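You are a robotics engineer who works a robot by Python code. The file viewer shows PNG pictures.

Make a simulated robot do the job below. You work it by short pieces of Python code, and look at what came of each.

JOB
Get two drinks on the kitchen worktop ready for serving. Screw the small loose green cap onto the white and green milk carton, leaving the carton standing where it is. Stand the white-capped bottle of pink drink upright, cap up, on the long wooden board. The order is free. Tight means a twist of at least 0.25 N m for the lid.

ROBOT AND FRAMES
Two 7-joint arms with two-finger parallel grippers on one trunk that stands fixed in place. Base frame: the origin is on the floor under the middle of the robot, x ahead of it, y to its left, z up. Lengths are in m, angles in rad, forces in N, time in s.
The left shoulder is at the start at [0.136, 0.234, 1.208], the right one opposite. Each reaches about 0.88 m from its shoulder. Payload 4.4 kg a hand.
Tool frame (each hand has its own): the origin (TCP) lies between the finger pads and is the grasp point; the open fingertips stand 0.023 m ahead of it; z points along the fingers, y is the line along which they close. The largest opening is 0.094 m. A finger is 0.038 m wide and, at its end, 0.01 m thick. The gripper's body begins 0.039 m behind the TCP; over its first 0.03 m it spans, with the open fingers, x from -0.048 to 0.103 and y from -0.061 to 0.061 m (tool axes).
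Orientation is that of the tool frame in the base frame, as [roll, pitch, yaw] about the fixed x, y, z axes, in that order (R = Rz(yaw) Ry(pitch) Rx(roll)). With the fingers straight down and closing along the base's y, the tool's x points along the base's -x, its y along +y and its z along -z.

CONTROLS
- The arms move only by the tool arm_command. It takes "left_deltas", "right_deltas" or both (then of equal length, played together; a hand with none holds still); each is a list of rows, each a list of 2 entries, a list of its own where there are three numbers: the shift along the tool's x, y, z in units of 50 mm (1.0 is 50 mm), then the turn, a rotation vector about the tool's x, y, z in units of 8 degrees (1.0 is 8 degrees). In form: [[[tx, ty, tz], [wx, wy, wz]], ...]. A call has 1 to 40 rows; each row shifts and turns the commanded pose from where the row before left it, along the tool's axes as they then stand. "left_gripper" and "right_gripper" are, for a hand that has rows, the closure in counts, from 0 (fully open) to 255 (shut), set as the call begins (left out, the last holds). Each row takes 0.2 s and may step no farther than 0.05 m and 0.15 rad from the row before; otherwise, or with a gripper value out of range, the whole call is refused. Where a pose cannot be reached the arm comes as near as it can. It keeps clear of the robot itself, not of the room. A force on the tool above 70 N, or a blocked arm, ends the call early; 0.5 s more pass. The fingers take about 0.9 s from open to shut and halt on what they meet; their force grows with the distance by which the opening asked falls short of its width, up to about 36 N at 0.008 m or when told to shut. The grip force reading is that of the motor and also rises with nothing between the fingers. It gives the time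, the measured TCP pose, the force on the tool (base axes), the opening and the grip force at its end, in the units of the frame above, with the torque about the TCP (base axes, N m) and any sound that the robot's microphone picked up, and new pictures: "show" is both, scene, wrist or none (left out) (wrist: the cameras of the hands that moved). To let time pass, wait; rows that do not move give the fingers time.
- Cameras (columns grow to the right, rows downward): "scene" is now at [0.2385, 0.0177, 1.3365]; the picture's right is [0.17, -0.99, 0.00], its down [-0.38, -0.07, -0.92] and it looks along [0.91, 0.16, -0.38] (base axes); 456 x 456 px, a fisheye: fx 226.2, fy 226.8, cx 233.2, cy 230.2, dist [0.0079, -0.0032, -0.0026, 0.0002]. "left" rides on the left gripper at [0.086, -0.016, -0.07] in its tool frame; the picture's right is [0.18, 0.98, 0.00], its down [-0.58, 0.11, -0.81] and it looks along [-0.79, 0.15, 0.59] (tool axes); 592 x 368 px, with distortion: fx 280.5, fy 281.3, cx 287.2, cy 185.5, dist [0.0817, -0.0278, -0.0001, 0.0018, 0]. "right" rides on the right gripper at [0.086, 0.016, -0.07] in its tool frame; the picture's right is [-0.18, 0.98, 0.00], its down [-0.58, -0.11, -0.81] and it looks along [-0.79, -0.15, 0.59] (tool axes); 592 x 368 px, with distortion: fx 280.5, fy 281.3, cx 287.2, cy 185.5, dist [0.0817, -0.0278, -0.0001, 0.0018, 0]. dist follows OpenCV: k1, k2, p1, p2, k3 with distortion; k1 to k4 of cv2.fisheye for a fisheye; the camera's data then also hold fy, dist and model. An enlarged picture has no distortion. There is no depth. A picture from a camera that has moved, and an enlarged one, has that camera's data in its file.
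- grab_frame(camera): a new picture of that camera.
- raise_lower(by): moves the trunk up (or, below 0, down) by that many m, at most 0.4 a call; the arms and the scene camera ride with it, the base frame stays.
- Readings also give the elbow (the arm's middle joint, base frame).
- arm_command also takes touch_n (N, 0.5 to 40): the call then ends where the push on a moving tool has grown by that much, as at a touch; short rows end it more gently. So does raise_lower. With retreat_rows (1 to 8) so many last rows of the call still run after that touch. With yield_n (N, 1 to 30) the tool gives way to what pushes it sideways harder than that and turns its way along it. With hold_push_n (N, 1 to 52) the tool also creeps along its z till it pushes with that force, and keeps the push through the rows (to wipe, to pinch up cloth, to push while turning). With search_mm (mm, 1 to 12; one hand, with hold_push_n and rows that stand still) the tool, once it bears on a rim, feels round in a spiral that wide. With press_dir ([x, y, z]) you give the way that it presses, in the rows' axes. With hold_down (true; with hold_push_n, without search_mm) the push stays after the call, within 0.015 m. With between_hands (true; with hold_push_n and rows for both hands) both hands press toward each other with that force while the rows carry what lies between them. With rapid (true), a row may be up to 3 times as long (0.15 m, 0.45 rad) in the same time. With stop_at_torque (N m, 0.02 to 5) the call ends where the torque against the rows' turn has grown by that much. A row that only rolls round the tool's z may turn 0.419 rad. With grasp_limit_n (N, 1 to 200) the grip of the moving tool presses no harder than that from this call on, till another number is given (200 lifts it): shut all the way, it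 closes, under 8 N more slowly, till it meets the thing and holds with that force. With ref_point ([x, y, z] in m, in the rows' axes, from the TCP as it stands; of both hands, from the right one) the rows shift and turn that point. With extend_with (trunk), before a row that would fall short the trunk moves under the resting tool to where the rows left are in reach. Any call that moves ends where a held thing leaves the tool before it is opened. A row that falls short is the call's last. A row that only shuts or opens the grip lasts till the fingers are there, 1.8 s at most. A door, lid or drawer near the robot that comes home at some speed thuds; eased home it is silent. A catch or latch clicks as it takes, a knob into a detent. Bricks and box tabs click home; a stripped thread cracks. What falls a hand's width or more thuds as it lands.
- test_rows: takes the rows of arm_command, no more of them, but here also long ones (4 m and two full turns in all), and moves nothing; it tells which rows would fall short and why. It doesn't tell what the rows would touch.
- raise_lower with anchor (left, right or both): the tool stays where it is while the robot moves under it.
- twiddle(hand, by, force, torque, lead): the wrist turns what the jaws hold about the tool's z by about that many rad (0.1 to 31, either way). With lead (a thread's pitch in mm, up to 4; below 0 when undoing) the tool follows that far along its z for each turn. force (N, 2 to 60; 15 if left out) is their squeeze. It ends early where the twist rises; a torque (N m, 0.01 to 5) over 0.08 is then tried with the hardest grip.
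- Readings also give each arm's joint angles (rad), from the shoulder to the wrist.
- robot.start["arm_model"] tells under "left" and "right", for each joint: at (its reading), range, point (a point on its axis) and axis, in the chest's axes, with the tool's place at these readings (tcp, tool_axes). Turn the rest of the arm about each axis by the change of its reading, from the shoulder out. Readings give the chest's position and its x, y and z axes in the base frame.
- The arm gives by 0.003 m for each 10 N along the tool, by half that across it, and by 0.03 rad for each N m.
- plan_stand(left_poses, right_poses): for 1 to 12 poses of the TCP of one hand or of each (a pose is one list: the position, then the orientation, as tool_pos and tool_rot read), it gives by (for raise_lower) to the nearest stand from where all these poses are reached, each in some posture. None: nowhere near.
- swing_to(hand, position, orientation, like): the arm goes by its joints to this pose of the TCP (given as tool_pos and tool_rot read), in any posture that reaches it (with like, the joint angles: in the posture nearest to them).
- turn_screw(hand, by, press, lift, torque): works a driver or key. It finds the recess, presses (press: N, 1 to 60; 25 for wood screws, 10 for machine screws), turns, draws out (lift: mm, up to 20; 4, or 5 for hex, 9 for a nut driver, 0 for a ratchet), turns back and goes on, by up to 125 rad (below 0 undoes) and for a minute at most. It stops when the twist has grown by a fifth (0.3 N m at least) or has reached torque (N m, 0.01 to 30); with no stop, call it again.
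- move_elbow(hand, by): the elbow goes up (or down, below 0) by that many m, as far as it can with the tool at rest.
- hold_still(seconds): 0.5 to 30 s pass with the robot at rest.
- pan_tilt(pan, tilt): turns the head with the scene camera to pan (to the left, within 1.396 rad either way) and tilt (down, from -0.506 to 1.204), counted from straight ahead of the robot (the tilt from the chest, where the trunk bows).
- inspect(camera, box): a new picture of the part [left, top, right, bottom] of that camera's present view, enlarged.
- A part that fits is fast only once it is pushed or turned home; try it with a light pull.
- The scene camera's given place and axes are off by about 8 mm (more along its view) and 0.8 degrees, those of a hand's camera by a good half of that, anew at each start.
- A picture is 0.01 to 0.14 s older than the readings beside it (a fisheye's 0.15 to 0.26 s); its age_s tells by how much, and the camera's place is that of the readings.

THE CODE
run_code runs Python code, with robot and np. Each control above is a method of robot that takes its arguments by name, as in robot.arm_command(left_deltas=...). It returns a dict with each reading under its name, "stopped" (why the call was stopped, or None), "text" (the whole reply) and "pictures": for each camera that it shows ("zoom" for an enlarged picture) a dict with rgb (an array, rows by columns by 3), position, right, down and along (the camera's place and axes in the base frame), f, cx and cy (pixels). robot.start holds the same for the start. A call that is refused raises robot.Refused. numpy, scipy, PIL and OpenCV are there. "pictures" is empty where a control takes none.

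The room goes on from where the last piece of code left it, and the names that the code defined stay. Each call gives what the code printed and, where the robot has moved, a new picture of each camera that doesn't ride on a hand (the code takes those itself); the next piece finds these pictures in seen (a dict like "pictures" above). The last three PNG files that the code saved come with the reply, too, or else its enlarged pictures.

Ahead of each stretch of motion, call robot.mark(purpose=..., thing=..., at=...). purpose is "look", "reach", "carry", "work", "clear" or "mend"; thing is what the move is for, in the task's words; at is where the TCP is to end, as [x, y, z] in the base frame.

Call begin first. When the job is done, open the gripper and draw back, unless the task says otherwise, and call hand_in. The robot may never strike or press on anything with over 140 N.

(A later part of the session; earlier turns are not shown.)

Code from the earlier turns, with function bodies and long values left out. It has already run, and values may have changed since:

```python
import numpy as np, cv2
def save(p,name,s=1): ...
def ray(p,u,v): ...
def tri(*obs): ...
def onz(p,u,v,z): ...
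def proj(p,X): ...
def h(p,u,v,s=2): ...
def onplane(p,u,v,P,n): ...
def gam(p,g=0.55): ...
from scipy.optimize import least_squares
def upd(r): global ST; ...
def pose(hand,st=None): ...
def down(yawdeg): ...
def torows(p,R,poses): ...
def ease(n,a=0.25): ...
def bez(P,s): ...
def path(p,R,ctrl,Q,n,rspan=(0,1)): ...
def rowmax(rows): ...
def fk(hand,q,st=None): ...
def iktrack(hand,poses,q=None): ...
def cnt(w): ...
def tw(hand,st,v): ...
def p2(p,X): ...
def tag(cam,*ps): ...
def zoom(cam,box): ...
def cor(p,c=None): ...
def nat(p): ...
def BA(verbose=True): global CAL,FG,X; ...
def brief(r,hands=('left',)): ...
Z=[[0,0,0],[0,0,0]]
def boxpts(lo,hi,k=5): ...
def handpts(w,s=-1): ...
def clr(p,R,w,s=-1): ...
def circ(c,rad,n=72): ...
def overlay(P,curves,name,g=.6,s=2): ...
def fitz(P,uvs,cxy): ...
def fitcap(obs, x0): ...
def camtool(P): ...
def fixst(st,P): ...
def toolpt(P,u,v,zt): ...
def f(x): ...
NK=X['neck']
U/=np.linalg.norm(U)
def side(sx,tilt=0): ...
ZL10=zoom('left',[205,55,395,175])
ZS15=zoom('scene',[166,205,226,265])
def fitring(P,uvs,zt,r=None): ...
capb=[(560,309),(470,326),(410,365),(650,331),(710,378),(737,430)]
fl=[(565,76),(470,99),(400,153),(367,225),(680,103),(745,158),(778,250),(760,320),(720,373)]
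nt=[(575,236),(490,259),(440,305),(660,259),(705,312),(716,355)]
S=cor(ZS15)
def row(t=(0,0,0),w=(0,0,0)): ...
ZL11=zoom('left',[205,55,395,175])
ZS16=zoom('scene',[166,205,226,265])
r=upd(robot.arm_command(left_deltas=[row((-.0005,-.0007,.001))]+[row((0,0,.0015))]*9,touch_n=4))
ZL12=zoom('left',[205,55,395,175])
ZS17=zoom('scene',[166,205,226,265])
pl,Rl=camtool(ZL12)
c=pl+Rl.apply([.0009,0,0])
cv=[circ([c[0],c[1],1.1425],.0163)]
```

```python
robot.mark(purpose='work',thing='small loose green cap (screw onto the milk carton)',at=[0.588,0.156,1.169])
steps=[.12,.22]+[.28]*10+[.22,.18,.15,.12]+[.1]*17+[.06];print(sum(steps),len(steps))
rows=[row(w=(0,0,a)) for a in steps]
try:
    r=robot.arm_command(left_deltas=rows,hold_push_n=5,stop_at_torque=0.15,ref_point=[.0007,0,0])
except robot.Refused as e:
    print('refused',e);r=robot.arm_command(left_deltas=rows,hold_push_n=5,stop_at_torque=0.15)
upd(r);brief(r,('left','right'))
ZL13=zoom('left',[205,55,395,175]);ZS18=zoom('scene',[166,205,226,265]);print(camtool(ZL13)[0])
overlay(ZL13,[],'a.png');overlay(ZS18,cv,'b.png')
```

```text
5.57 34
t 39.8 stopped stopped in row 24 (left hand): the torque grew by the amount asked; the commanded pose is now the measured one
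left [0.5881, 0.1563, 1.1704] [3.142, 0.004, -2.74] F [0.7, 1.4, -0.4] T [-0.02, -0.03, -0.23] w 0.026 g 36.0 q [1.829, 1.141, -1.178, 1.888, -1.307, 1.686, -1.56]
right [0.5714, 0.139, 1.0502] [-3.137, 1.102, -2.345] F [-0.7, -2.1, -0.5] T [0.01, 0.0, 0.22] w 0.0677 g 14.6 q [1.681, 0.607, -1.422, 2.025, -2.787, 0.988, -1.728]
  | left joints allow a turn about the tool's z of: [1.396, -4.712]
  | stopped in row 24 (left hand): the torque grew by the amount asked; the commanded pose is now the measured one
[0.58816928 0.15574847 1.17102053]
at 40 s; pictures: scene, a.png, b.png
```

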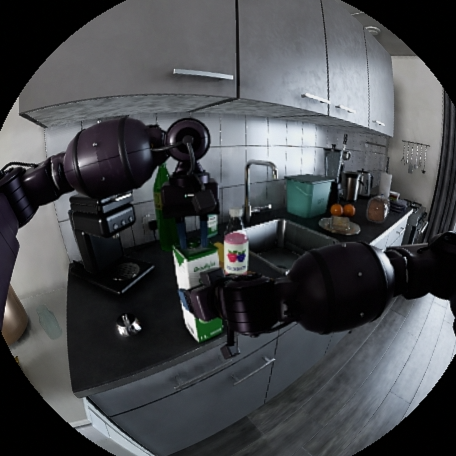

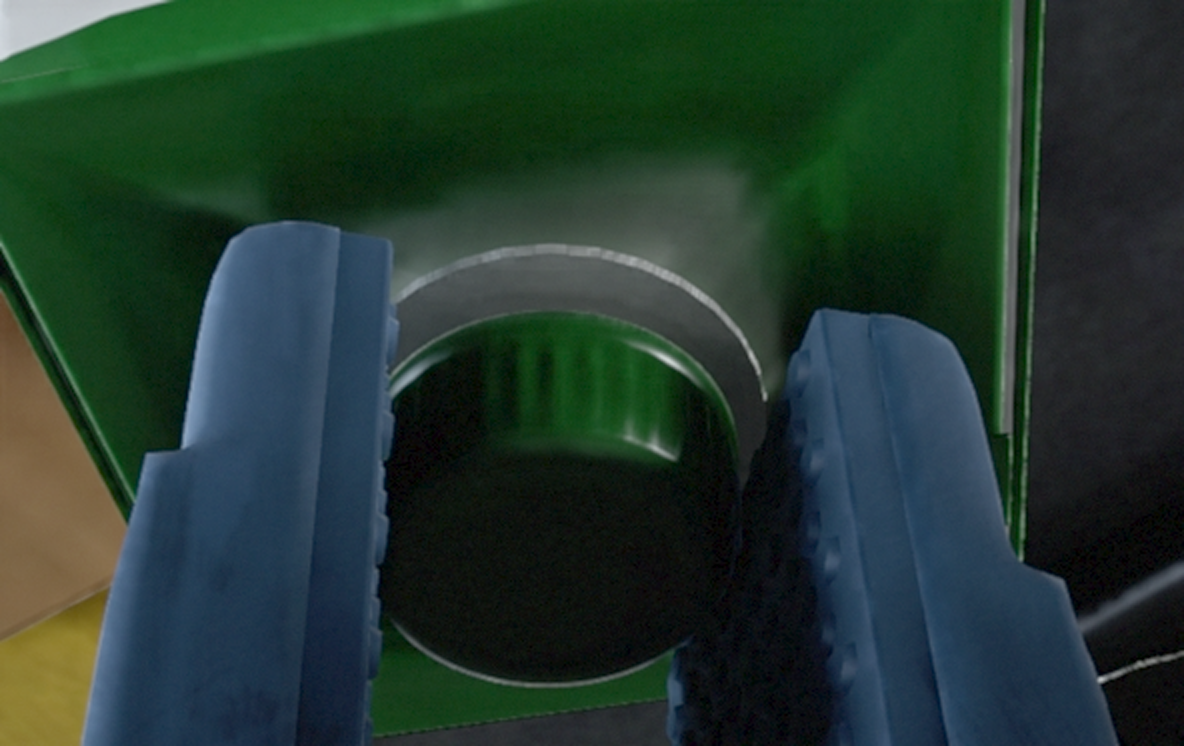

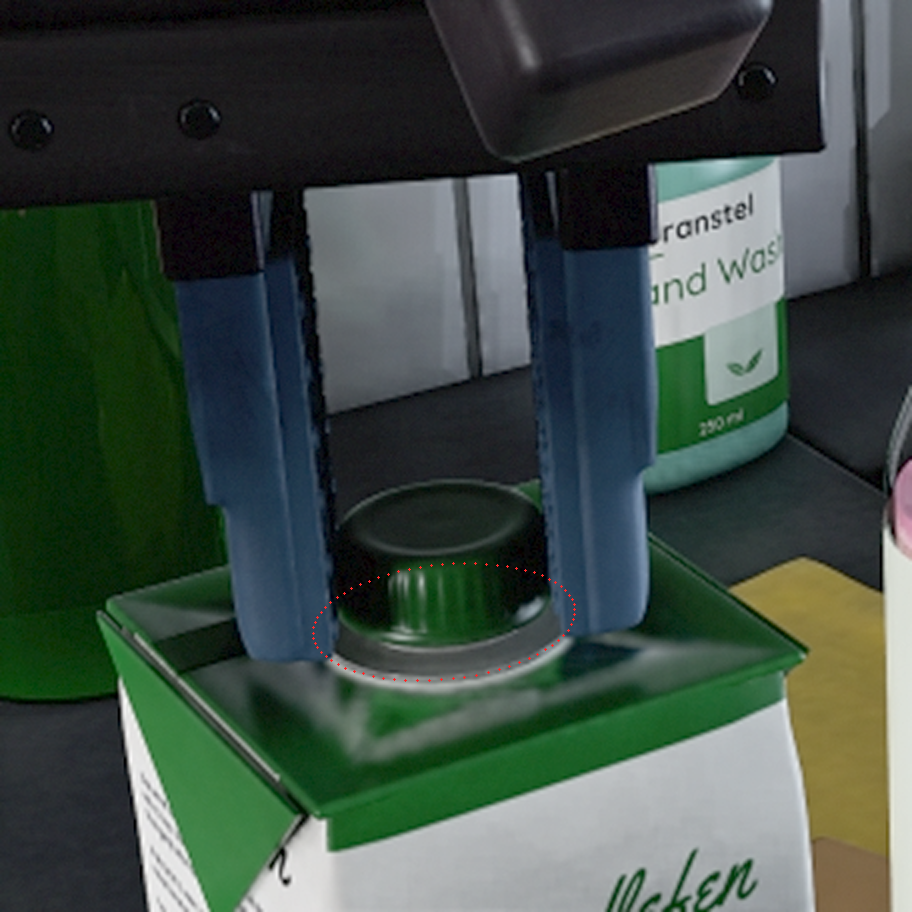

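```python
r=upd(robot.arm_command(left_deltas=[row(w=(0,0,.03))]*3,stop_at_torque=0.85));brief(r,('left','right'))
```

```text
t 40.7 stopped None
left [0.5886, 0.1565, 1.1703] [-3.139, 0.004, -2.803] F [0.5, -0.3, -2.9] T [0.02, 0.02, 0.26] w 0.026 g 36.5 q [1.822, 1.14, -1.169, 1.887, -1.309, 1.688, -1.625]
right [0.5715, 0.1391, 1.0502] [-3.134, 1.1, -2.358] F [0.2, -0.5, 0.8] T [-0.08, 0.02, -0.25] w 0.0677 g 14.6 q [1.682, 0.604, -1.421, 2.025, -2.784, 1.005, -1.721]
  | left joints allow a turn about the tool's z of: [1.396, -4.712]
at 41 s; pictures: scene
```

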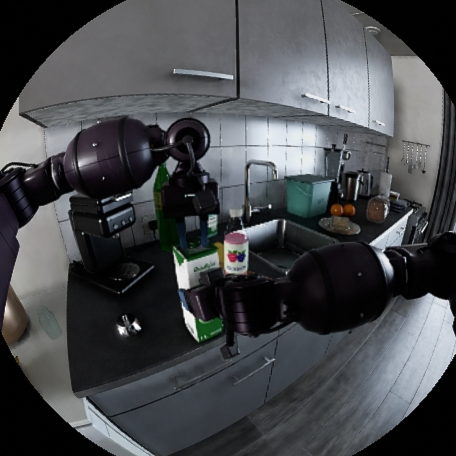

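```python
r=upd(robot.arm_command(left_deltas=[row(w=(0,0,.025))]*3+[Z,Z],stop_at_torque=0.4));brief(r,('left','right'))
ZS19=zoom('scene',[166,205,226,265]);ZL14=zoom('left',[205,55,395,175]);overlay(ZL14,[],'a.png');overlay(ZS19,[],'b.png')
```

```text
t 42.0 stopped None
left [0.5881, 0.1563, 1.1703] [-3.139, 0.004, -2.887] F [1.1, -0.4, -0.4] T [0.01, -0.05, 0.36] w 0.026 g 36.1 q [1.815, 1.138, -1.161, 1.887, -1.312, 1.691, -1.707]
right [0.5712, 0.139, 1.0502] [-3.133, 1.1, -2.357] F [-1.3, 0.6, -0.3] T [-0.07, 0.01, -0.32] w 0.0677 g 13.9 q [1.681, 0.602, -1.421, 2.025, -2.787, 1.009, -1.719]
  | left joints allow a turn about the tool's z of: [1.222, -4.887]
at 42 s; pictures: scene, a.png, b.png
```

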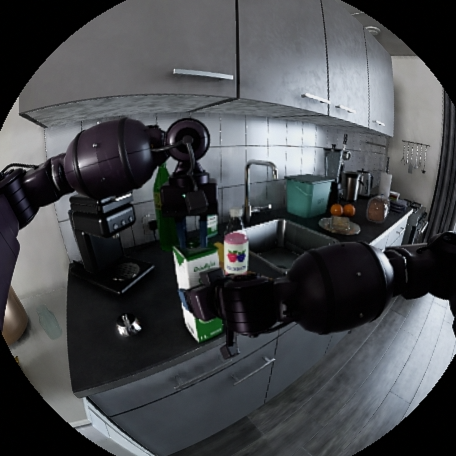

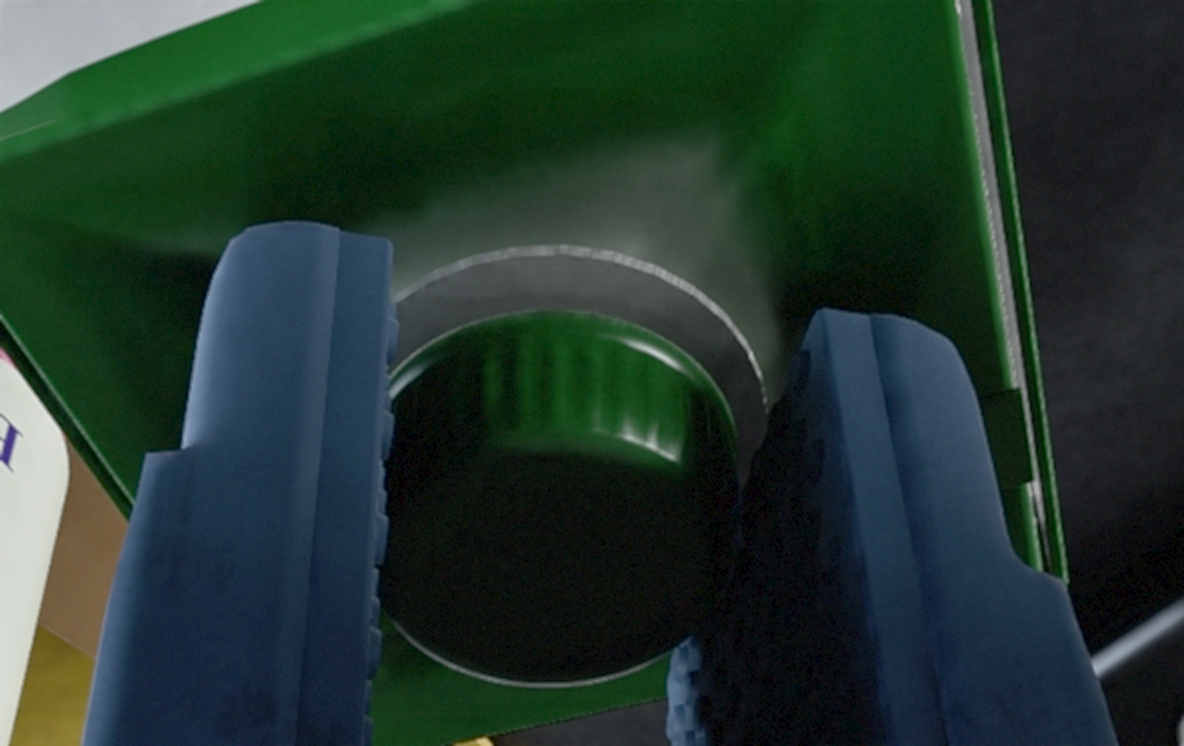

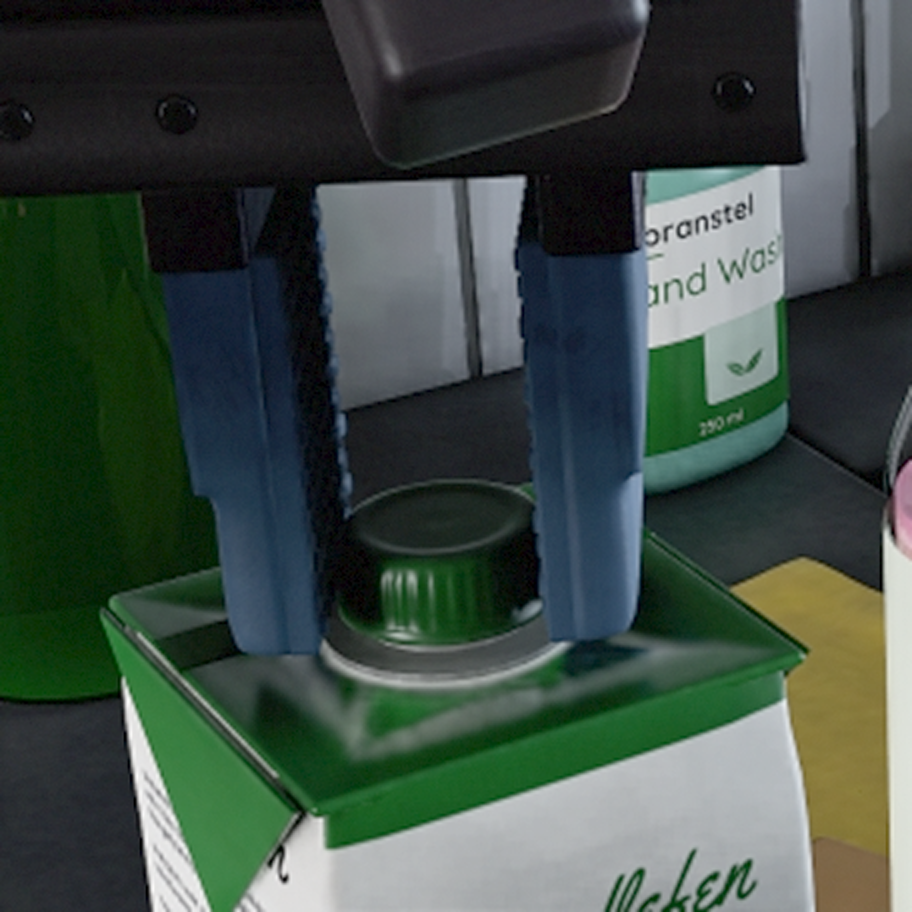

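```python
p,R=pose('left');pr,Rr=pose('right')
EL=p+[-.09,.07,.09];ER=pr-.12*U+[0,-.02,.04]
PL=path(p,R,[p+[0,0,.07],EL],R,8);PR=path(pr,Rr,[pr-.07*U,pr-.09*U,ER],Rr,8)
print([clr(*x,.094,1)[0] for x in PR])
rl=torows(p,R,PL);rr=torows(pr,Rr,PR)
tx=robot.test_rows(left_deltas=rl,right_deltas=rr)['text'];print(tx);assert 'every row' in tx
robot.mark(purpose='clear',thing='green cap and milk carton',at=[float(x) for x in EL])
r=upd(robot.arm_command(left_deltas=[Z],right_deltas=[Z],left_gripper=cnt(.052),right_gripper=0));brief(r,('left','right'))
assert r['left_width']>.04 and r['right_width']>.085
r=upd(robot.arm_command(left_deltas=rl,right_deltas=rr,left_gripper=0,show='wrist'));brief(r,('left','right'))
ZF=zoom('scene',[176,226,216,266]);ZF2=zoom('scene',[100,180,310,370])
overlay(ZF,[circ(NK-[0,0,.011],.0165),np.array([X[k] for k in('cN','cL','cF')])],'a.png');save(gam(ZF2,.8),'b.png',2);save(r['pictures']['left'],'c.png',2)
```

```text
[np.float64(0.01), np.float64(0.01), np.float64(0.014), np.float64(0.035), np.float64(0.056), np.float64(0.076), np.float64(0.09), np.float64(0.094)]
every row is in reach
t 42.8 stopped None
left [0.5881, 0.1564, 1.1703] [-3.138, 0.005, -2.891] F [0.3, -0.4, -0.3] T [-0.01, 0.0, -0.06] w 0.0522 g 0.1 q [1.813, 1.138, -1.161, 1.887, -1.312, 1.693, -1.712]
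right [0.5713, 0.139, 1.0502] [-3.133, 1.101, -2.35] F [-0.9, -0.3, -0.2] T [0.0, -0.02, 0.02] w 0.0939 g 0.0 q [1.681, 0.606, -1.422, 2.025, -2.786, 0.998, -1.724]
  | left joints allow a turn about the tool's z of: [1.222, -4.887]
  | right joints allow a turn about the tool's z of: [5.585, -1.745]
t 44.9 stopped None
left [0.4983, 0.226, 1.26] [-3.138, 0.005, -2.891] F [-0.1, 0.1, -0.1] T [0.0, -0.01, -0.01] w 0.0938 g 0.1 q [1.899, 1.415, -1.025, 2.072, -1.073, 1.819, -1.703]
right [0.4891, 0.0329, 1.0896] [-3.133, 1.103, -2.348] F [-0.1, 0.0, 0.2] T [0.01, -0.04, -0.03] w 0.0939 g 0.1 q [1.663, 0.89, -1.37, 2.461, -2.756, 1.145, -1.676]
  | left joints allow a turn about the tool's z of: [1.396, -4.887]
  | right joints allow a turn about the tool's z of: [5.934, -1.571]
at 45 s; pictures: scene, a.png, b.png, c.png
```

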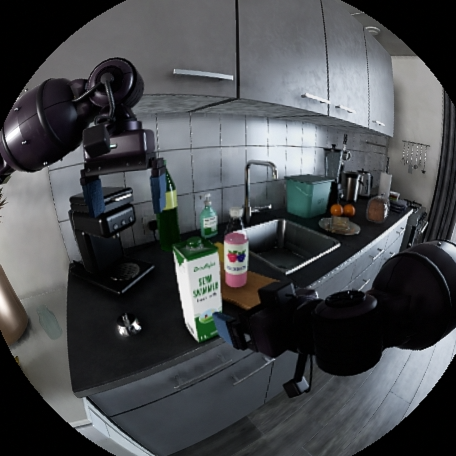

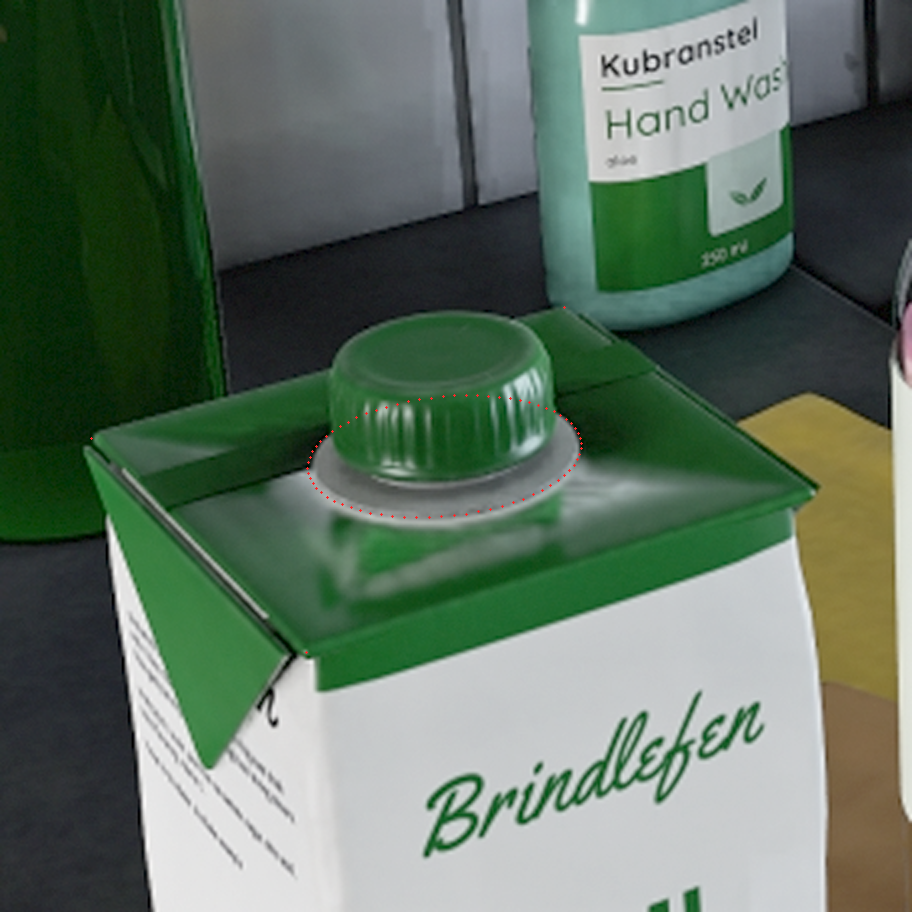

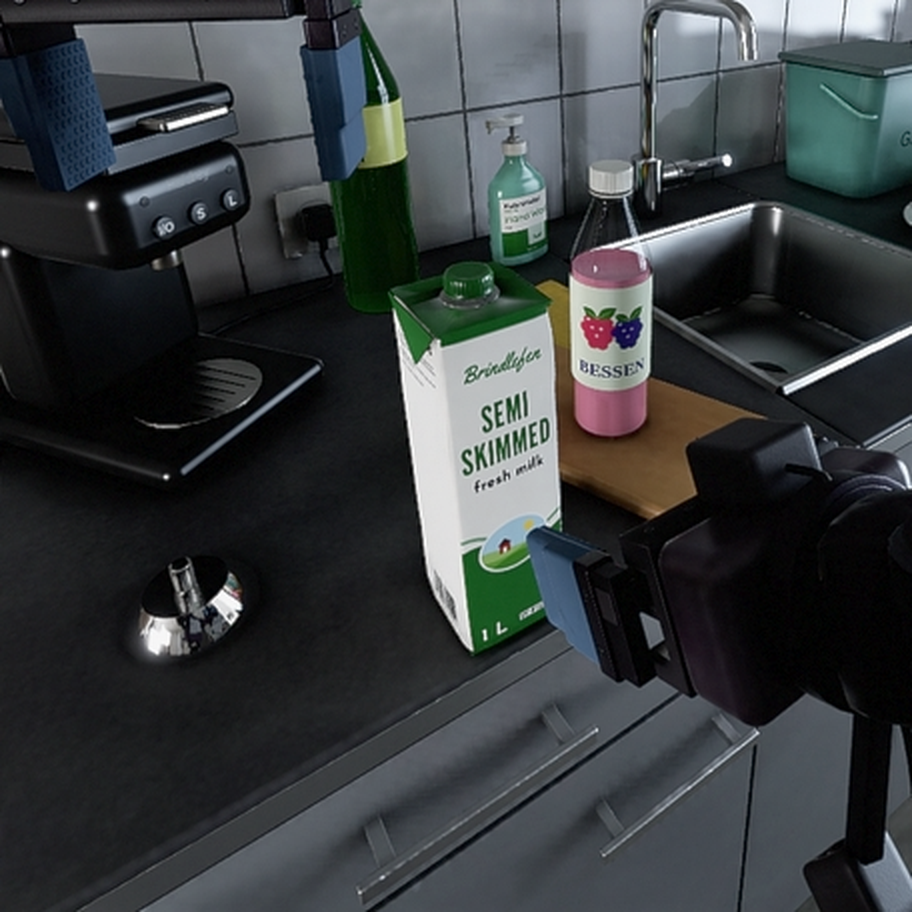

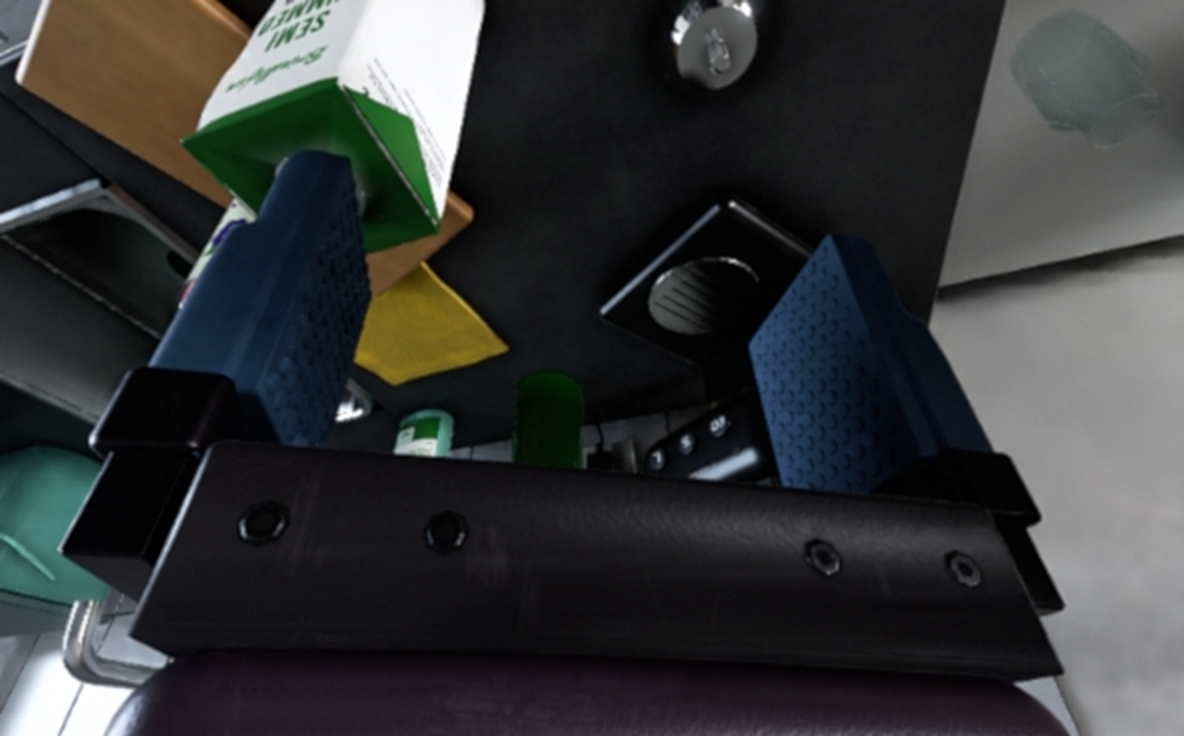

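Request:
hand_in()

```text
Handed in.
```

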